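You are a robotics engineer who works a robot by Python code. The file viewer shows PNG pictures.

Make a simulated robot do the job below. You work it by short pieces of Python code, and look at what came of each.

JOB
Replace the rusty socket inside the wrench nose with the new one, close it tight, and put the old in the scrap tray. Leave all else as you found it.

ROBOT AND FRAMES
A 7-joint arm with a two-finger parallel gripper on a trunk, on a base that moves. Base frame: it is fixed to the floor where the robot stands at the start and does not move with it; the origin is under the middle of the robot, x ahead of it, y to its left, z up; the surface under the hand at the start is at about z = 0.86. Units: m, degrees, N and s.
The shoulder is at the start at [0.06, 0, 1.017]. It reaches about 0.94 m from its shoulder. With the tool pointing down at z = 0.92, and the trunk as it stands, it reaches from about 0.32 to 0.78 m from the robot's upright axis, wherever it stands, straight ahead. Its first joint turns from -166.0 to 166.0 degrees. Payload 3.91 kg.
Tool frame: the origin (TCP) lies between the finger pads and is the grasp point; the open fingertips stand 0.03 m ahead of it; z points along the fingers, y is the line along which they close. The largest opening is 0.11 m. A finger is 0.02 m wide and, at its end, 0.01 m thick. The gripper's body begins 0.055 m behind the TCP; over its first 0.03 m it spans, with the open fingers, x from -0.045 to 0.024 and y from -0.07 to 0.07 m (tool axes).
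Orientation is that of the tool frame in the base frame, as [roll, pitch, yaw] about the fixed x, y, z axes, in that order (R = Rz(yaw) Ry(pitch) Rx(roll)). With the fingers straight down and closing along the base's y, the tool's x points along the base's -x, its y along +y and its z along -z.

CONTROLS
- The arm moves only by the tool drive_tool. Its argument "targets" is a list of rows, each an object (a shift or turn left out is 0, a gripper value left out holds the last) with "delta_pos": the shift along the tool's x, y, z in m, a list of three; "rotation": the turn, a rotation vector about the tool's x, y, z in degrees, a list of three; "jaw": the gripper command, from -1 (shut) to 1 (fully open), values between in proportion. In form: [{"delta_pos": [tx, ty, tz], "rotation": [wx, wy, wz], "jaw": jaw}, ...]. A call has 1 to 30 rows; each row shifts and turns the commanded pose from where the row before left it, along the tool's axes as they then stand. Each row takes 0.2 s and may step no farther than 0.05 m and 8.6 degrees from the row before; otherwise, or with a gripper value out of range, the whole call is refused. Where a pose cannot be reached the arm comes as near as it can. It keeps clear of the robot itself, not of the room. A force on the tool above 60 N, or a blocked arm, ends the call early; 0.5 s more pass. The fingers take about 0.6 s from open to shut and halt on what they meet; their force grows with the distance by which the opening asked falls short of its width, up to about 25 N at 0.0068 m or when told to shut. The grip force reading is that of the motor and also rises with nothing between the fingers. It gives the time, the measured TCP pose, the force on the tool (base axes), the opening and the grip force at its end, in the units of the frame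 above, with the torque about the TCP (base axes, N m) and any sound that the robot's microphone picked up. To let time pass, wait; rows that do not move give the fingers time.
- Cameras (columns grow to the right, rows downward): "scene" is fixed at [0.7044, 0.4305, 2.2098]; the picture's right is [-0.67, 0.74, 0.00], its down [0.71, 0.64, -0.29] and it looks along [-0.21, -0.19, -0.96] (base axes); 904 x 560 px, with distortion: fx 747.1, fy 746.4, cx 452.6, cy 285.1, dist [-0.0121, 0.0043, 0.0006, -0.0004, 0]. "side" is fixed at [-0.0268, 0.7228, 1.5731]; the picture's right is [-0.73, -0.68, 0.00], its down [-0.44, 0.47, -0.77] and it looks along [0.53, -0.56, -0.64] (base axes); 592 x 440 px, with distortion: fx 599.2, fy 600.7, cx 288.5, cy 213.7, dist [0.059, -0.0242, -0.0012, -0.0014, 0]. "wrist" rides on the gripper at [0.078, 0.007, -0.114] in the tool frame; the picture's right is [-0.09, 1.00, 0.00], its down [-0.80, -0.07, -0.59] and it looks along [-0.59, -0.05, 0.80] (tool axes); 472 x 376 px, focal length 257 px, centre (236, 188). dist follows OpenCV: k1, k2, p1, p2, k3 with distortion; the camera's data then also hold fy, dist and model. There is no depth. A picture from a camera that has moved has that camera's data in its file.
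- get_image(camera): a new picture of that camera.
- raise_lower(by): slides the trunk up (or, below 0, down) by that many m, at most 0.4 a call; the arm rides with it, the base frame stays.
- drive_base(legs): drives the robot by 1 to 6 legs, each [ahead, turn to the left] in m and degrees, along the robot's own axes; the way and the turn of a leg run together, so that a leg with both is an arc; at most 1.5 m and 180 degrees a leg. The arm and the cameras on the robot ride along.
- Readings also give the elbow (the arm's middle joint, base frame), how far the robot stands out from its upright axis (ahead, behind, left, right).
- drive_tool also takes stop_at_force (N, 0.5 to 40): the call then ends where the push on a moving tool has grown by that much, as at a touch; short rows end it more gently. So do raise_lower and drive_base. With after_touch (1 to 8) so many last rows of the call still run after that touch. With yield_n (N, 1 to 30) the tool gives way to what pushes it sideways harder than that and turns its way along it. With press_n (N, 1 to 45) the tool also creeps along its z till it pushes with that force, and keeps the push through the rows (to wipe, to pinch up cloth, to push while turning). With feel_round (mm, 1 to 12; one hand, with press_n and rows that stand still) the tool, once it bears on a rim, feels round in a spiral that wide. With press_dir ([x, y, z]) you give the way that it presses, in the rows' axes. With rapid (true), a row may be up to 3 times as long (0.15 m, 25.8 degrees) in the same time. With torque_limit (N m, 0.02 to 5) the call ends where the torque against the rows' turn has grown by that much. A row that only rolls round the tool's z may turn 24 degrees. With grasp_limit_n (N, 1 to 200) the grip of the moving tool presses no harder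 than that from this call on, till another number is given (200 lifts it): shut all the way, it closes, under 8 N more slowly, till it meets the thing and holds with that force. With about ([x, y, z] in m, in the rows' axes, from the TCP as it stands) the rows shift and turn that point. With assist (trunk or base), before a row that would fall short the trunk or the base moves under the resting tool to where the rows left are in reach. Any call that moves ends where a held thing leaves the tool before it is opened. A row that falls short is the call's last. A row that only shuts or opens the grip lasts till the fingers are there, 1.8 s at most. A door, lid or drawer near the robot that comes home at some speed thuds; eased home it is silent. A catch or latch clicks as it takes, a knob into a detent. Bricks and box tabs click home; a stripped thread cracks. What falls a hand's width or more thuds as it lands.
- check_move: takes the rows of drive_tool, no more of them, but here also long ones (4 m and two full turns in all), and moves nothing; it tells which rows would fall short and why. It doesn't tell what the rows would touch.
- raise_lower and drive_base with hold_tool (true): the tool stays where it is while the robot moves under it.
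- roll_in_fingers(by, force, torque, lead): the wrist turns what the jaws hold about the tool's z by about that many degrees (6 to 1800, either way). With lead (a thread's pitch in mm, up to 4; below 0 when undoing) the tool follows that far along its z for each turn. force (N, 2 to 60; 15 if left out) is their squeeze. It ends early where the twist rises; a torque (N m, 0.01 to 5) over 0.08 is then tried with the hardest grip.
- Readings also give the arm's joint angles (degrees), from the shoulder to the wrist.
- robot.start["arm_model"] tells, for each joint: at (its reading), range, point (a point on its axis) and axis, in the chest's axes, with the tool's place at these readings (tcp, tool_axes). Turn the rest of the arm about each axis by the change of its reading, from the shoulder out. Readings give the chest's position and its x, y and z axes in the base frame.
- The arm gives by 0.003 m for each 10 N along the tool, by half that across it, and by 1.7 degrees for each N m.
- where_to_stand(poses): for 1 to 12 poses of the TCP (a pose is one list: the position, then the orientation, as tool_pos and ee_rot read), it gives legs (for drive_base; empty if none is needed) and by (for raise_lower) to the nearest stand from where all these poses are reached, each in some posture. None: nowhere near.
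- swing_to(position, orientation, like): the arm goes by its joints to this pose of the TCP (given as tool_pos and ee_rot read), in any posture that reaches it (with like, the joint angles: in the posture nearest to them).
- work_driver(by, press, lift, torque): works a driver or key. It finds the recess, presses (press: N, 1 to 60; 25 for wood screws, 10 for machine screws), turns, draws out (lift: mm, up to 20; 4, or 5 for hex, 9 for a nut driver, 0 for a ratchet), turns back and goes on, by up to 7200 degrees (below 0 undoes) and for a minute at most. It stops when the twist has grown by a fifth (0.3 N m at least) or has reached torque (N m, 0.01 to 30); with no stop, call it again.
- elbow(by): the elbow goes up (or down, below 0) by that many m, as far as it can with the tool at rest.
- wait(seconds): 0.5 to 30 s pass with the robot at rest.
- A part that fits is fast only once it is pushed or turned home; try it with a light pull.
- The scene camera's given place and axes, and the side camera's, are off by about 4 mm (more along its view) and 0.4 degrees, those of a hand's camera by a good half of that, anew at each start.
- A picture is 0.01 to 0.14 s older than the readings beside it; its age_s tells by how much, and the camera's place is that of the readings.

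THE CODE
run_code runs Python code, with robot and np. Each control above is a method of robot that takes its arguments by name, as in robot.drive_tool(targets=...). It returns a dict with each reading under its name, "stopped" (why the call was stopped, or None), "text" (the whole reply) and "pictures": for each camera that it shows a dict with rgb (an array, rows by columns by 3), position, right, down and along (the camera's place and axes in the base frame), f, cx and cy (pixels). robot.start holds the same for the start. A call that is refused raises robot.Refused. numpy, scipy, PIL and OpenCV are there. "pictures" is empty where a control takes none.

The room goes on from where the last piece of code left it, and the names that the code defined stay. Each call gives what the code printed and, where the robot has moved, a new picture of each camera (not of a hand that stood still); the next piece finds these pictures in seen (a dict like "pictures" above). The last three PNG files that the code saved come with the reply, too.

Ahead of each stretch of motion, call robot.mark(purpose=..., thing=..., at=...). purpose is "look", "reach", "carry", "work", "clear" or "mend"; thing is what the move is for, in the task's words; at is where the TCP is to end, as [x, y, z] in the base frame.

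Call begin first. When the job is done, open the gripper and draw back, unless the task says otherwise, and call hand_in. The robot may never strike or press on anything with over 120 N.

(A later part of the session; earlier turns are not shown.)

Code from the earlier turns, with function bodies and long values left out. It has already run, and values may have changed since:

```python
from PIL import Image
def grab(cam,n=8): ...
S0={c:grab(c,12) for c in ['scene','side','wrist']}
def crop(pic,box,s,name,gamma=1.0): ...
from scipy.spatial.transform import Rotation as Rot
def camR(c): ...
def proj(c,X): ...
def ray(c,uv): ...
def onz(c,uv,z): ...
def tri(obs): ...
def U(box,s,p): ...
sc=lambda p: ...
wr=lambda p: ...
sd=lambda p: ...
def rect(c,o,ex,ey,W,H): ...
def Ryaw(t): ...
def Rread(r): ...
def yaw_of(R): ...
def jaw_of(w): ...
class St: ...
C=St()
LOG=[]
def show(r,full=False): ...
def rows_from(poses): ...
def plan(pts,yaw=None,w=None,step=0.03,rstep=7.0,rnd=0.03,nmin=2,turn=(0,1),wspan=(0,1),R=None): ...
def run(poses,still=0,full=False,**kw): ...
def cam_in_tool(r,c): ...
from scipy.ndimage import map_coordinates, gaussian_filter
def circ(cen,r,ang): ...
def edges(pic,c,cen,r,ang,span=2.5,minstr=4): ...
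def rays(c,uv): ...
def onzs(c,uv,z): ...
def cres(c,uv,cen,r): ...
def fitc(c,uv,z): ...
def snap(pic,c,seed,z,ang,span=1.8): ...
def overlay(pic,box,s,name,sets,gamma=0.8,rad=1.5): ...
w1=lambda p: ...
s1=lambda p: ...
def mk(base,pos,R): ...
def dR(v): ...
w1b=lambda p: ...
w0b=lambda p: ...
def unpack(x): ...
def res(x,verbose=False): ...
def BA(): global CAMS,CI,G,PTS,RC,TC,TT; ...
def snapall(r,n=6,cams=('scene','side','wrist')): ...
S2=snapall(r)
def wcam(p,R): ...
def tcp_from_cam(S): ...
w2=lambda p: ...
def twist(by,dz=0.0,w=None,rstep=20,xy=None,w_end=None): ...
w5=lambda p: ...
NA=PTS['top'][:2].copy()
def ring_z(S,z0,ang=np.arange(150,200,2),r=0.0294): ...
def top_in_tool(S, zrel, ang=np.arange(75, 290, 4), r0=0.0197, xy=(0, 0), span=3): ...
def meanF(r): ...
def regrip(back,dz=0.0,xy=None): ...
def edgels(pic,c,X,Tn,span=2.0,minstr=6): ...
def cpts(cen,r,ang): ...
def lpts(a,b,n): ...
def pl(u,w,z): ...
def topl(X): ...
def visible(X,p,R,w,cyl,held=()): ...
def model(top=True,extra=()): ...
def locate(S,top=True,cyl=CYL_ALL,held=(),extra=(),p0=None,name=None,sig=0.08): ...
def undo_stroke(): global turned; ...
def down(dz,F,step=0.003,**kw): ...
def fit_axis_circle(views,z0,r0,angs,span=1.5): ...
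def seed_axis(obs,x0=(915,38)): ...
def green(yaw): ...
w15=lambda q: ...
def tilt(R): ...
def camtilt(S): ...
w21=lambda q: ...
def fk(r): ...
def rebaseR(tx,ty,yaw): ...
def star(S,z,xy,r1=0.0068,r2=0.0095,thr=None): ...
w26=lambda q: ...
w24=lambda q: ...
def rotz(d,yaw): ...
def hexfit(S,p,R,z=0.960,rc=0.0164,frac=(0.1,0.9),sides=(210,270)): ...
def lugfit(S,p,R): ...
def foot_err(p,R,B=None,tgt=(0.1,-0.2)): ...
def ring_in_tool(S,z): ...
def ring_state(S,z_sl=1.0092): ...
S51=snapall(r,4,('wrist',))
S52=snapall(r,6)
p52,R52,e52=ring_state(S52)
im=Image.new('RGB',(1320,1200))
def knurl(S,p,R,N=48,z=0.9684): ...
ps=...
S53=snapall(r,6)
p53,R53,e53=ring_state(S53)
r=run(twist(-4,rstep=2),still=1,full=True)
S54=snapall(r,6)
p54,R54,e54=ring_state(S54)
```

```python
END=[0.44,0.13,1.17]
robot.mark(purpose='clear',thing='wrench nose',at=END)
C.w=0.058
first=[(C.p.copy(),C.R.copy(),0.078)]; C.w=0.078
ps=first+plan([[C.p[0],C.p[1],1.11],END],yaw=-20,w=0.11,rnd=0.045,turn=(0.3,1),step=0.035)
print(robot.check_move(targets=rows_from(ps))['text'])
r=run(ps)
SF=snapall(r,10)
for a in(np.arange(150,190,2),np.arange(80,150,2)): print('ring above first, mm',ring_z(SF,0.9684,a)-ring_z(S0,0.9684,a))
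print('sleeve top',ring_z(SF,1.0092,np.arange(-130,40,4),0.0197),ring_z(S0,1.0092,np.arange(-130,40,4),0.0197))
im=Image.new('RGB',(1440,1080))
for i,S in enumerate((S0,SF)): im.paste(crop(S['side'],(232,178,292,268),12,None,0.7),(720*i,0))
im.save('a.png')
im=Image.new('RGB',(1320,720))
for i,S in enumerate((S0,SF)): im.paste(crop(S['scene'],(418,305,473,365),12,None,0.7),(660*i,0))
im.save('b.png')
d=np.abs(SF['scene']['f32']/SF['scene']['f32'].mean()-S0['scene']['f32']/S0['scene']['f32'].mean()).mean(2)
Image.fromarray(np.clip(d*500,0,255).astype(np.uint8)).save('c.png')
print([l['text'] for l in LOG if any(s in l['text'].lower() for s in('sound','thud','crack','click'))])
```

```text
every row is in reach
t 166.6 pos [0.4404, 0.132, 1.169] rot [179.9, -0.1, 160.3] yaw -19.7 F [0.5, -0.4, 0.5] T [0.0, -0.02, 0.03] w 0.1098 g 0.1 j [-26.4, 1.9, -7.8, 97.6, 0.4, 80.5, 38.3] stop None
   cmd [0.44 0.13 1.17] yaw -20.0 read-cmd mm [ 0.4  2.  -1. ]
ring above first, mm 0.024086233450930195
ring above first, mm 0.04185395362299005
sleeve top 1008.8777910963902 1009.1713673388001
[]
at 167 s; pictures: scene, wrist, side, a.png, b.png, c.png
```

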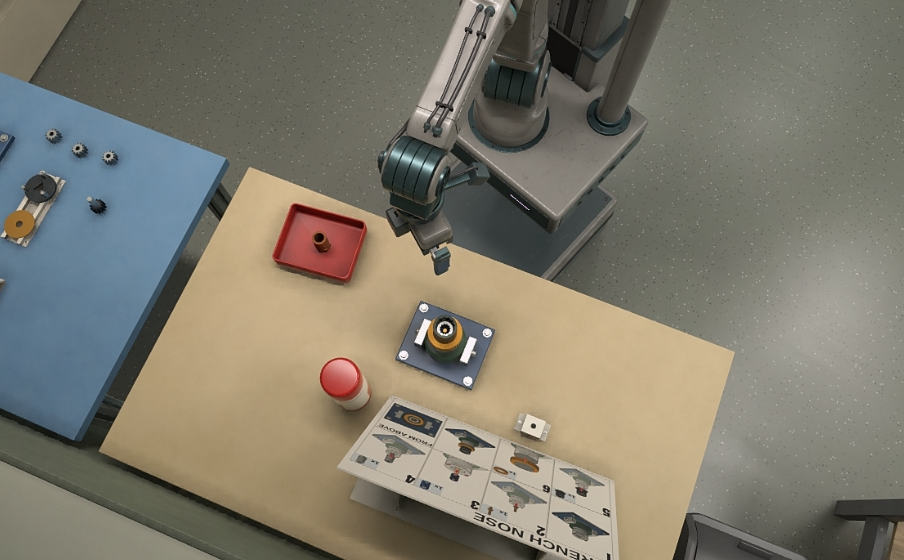

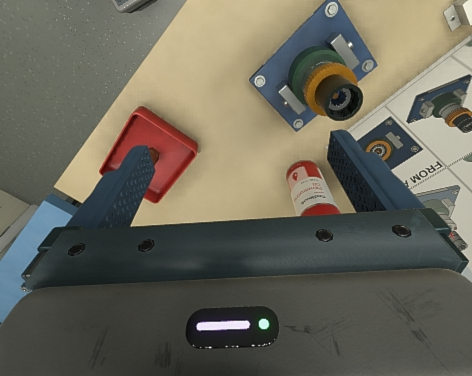

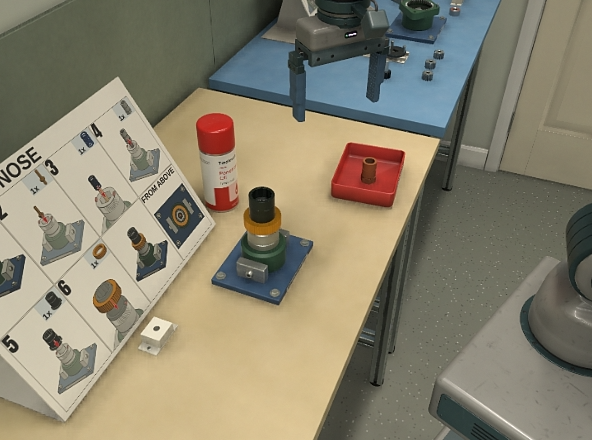

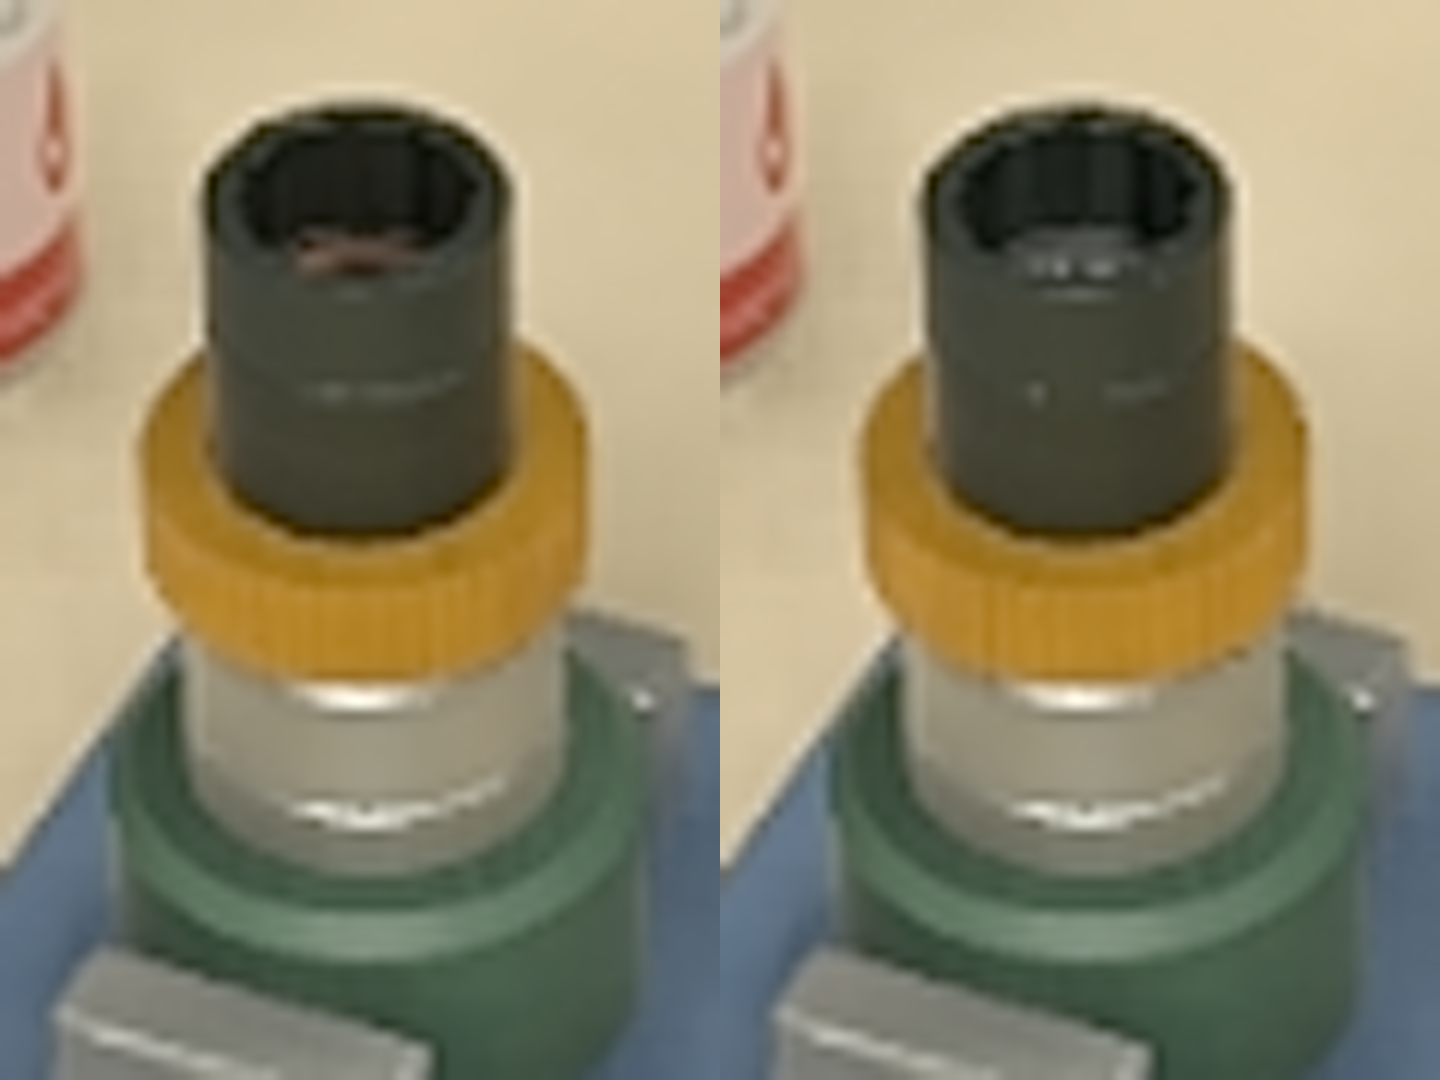

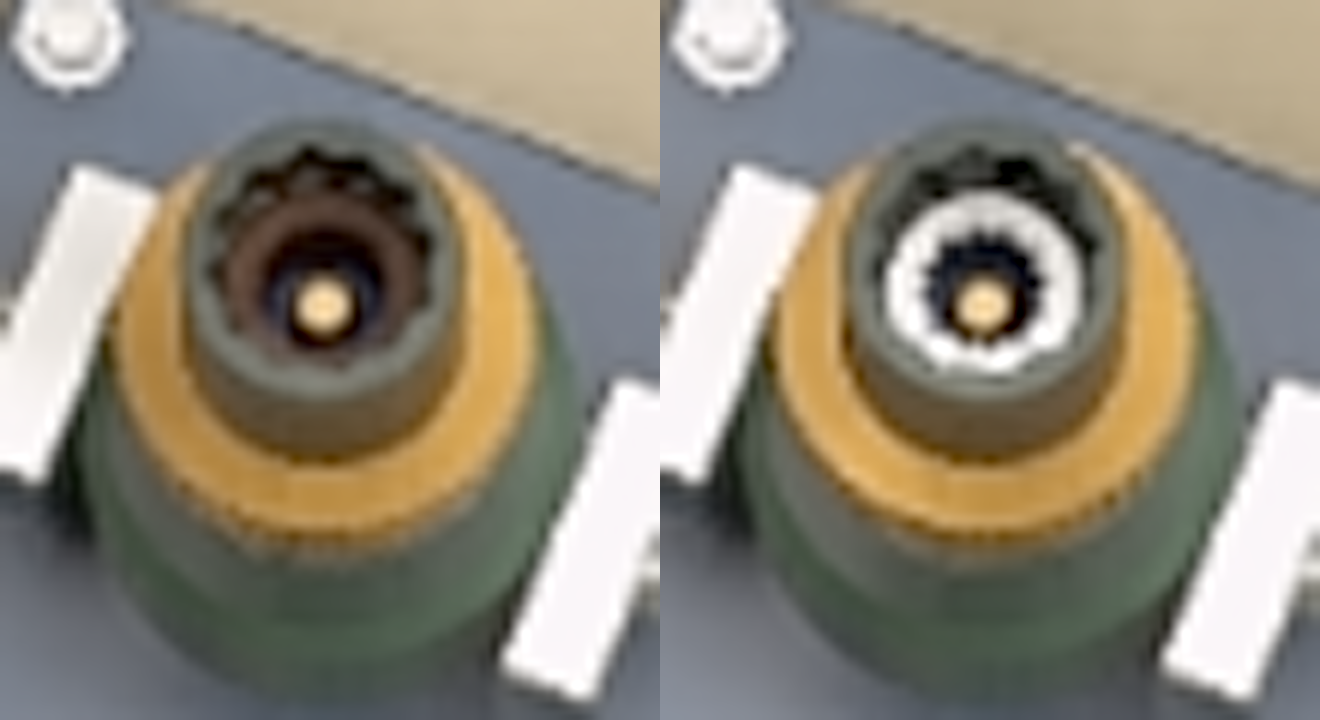

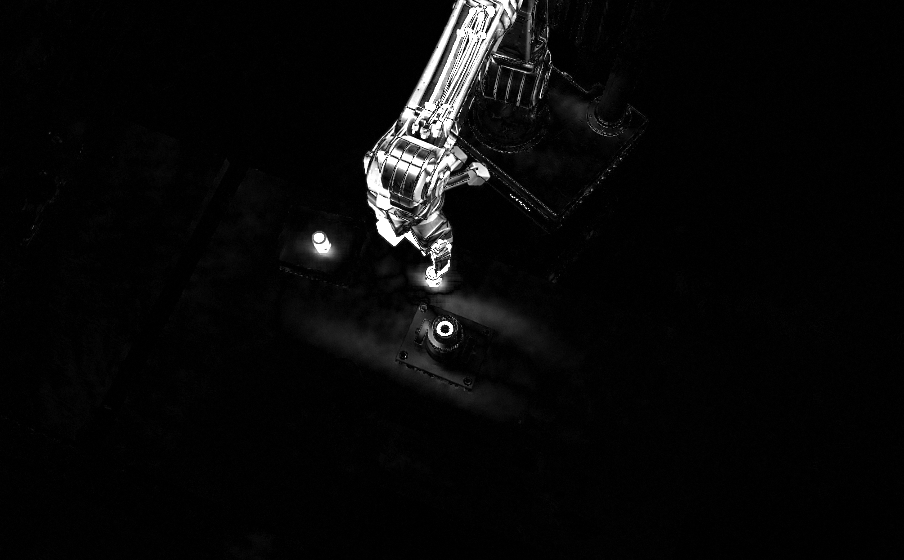

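Request:
hand_in()

```text
Handed in.
```

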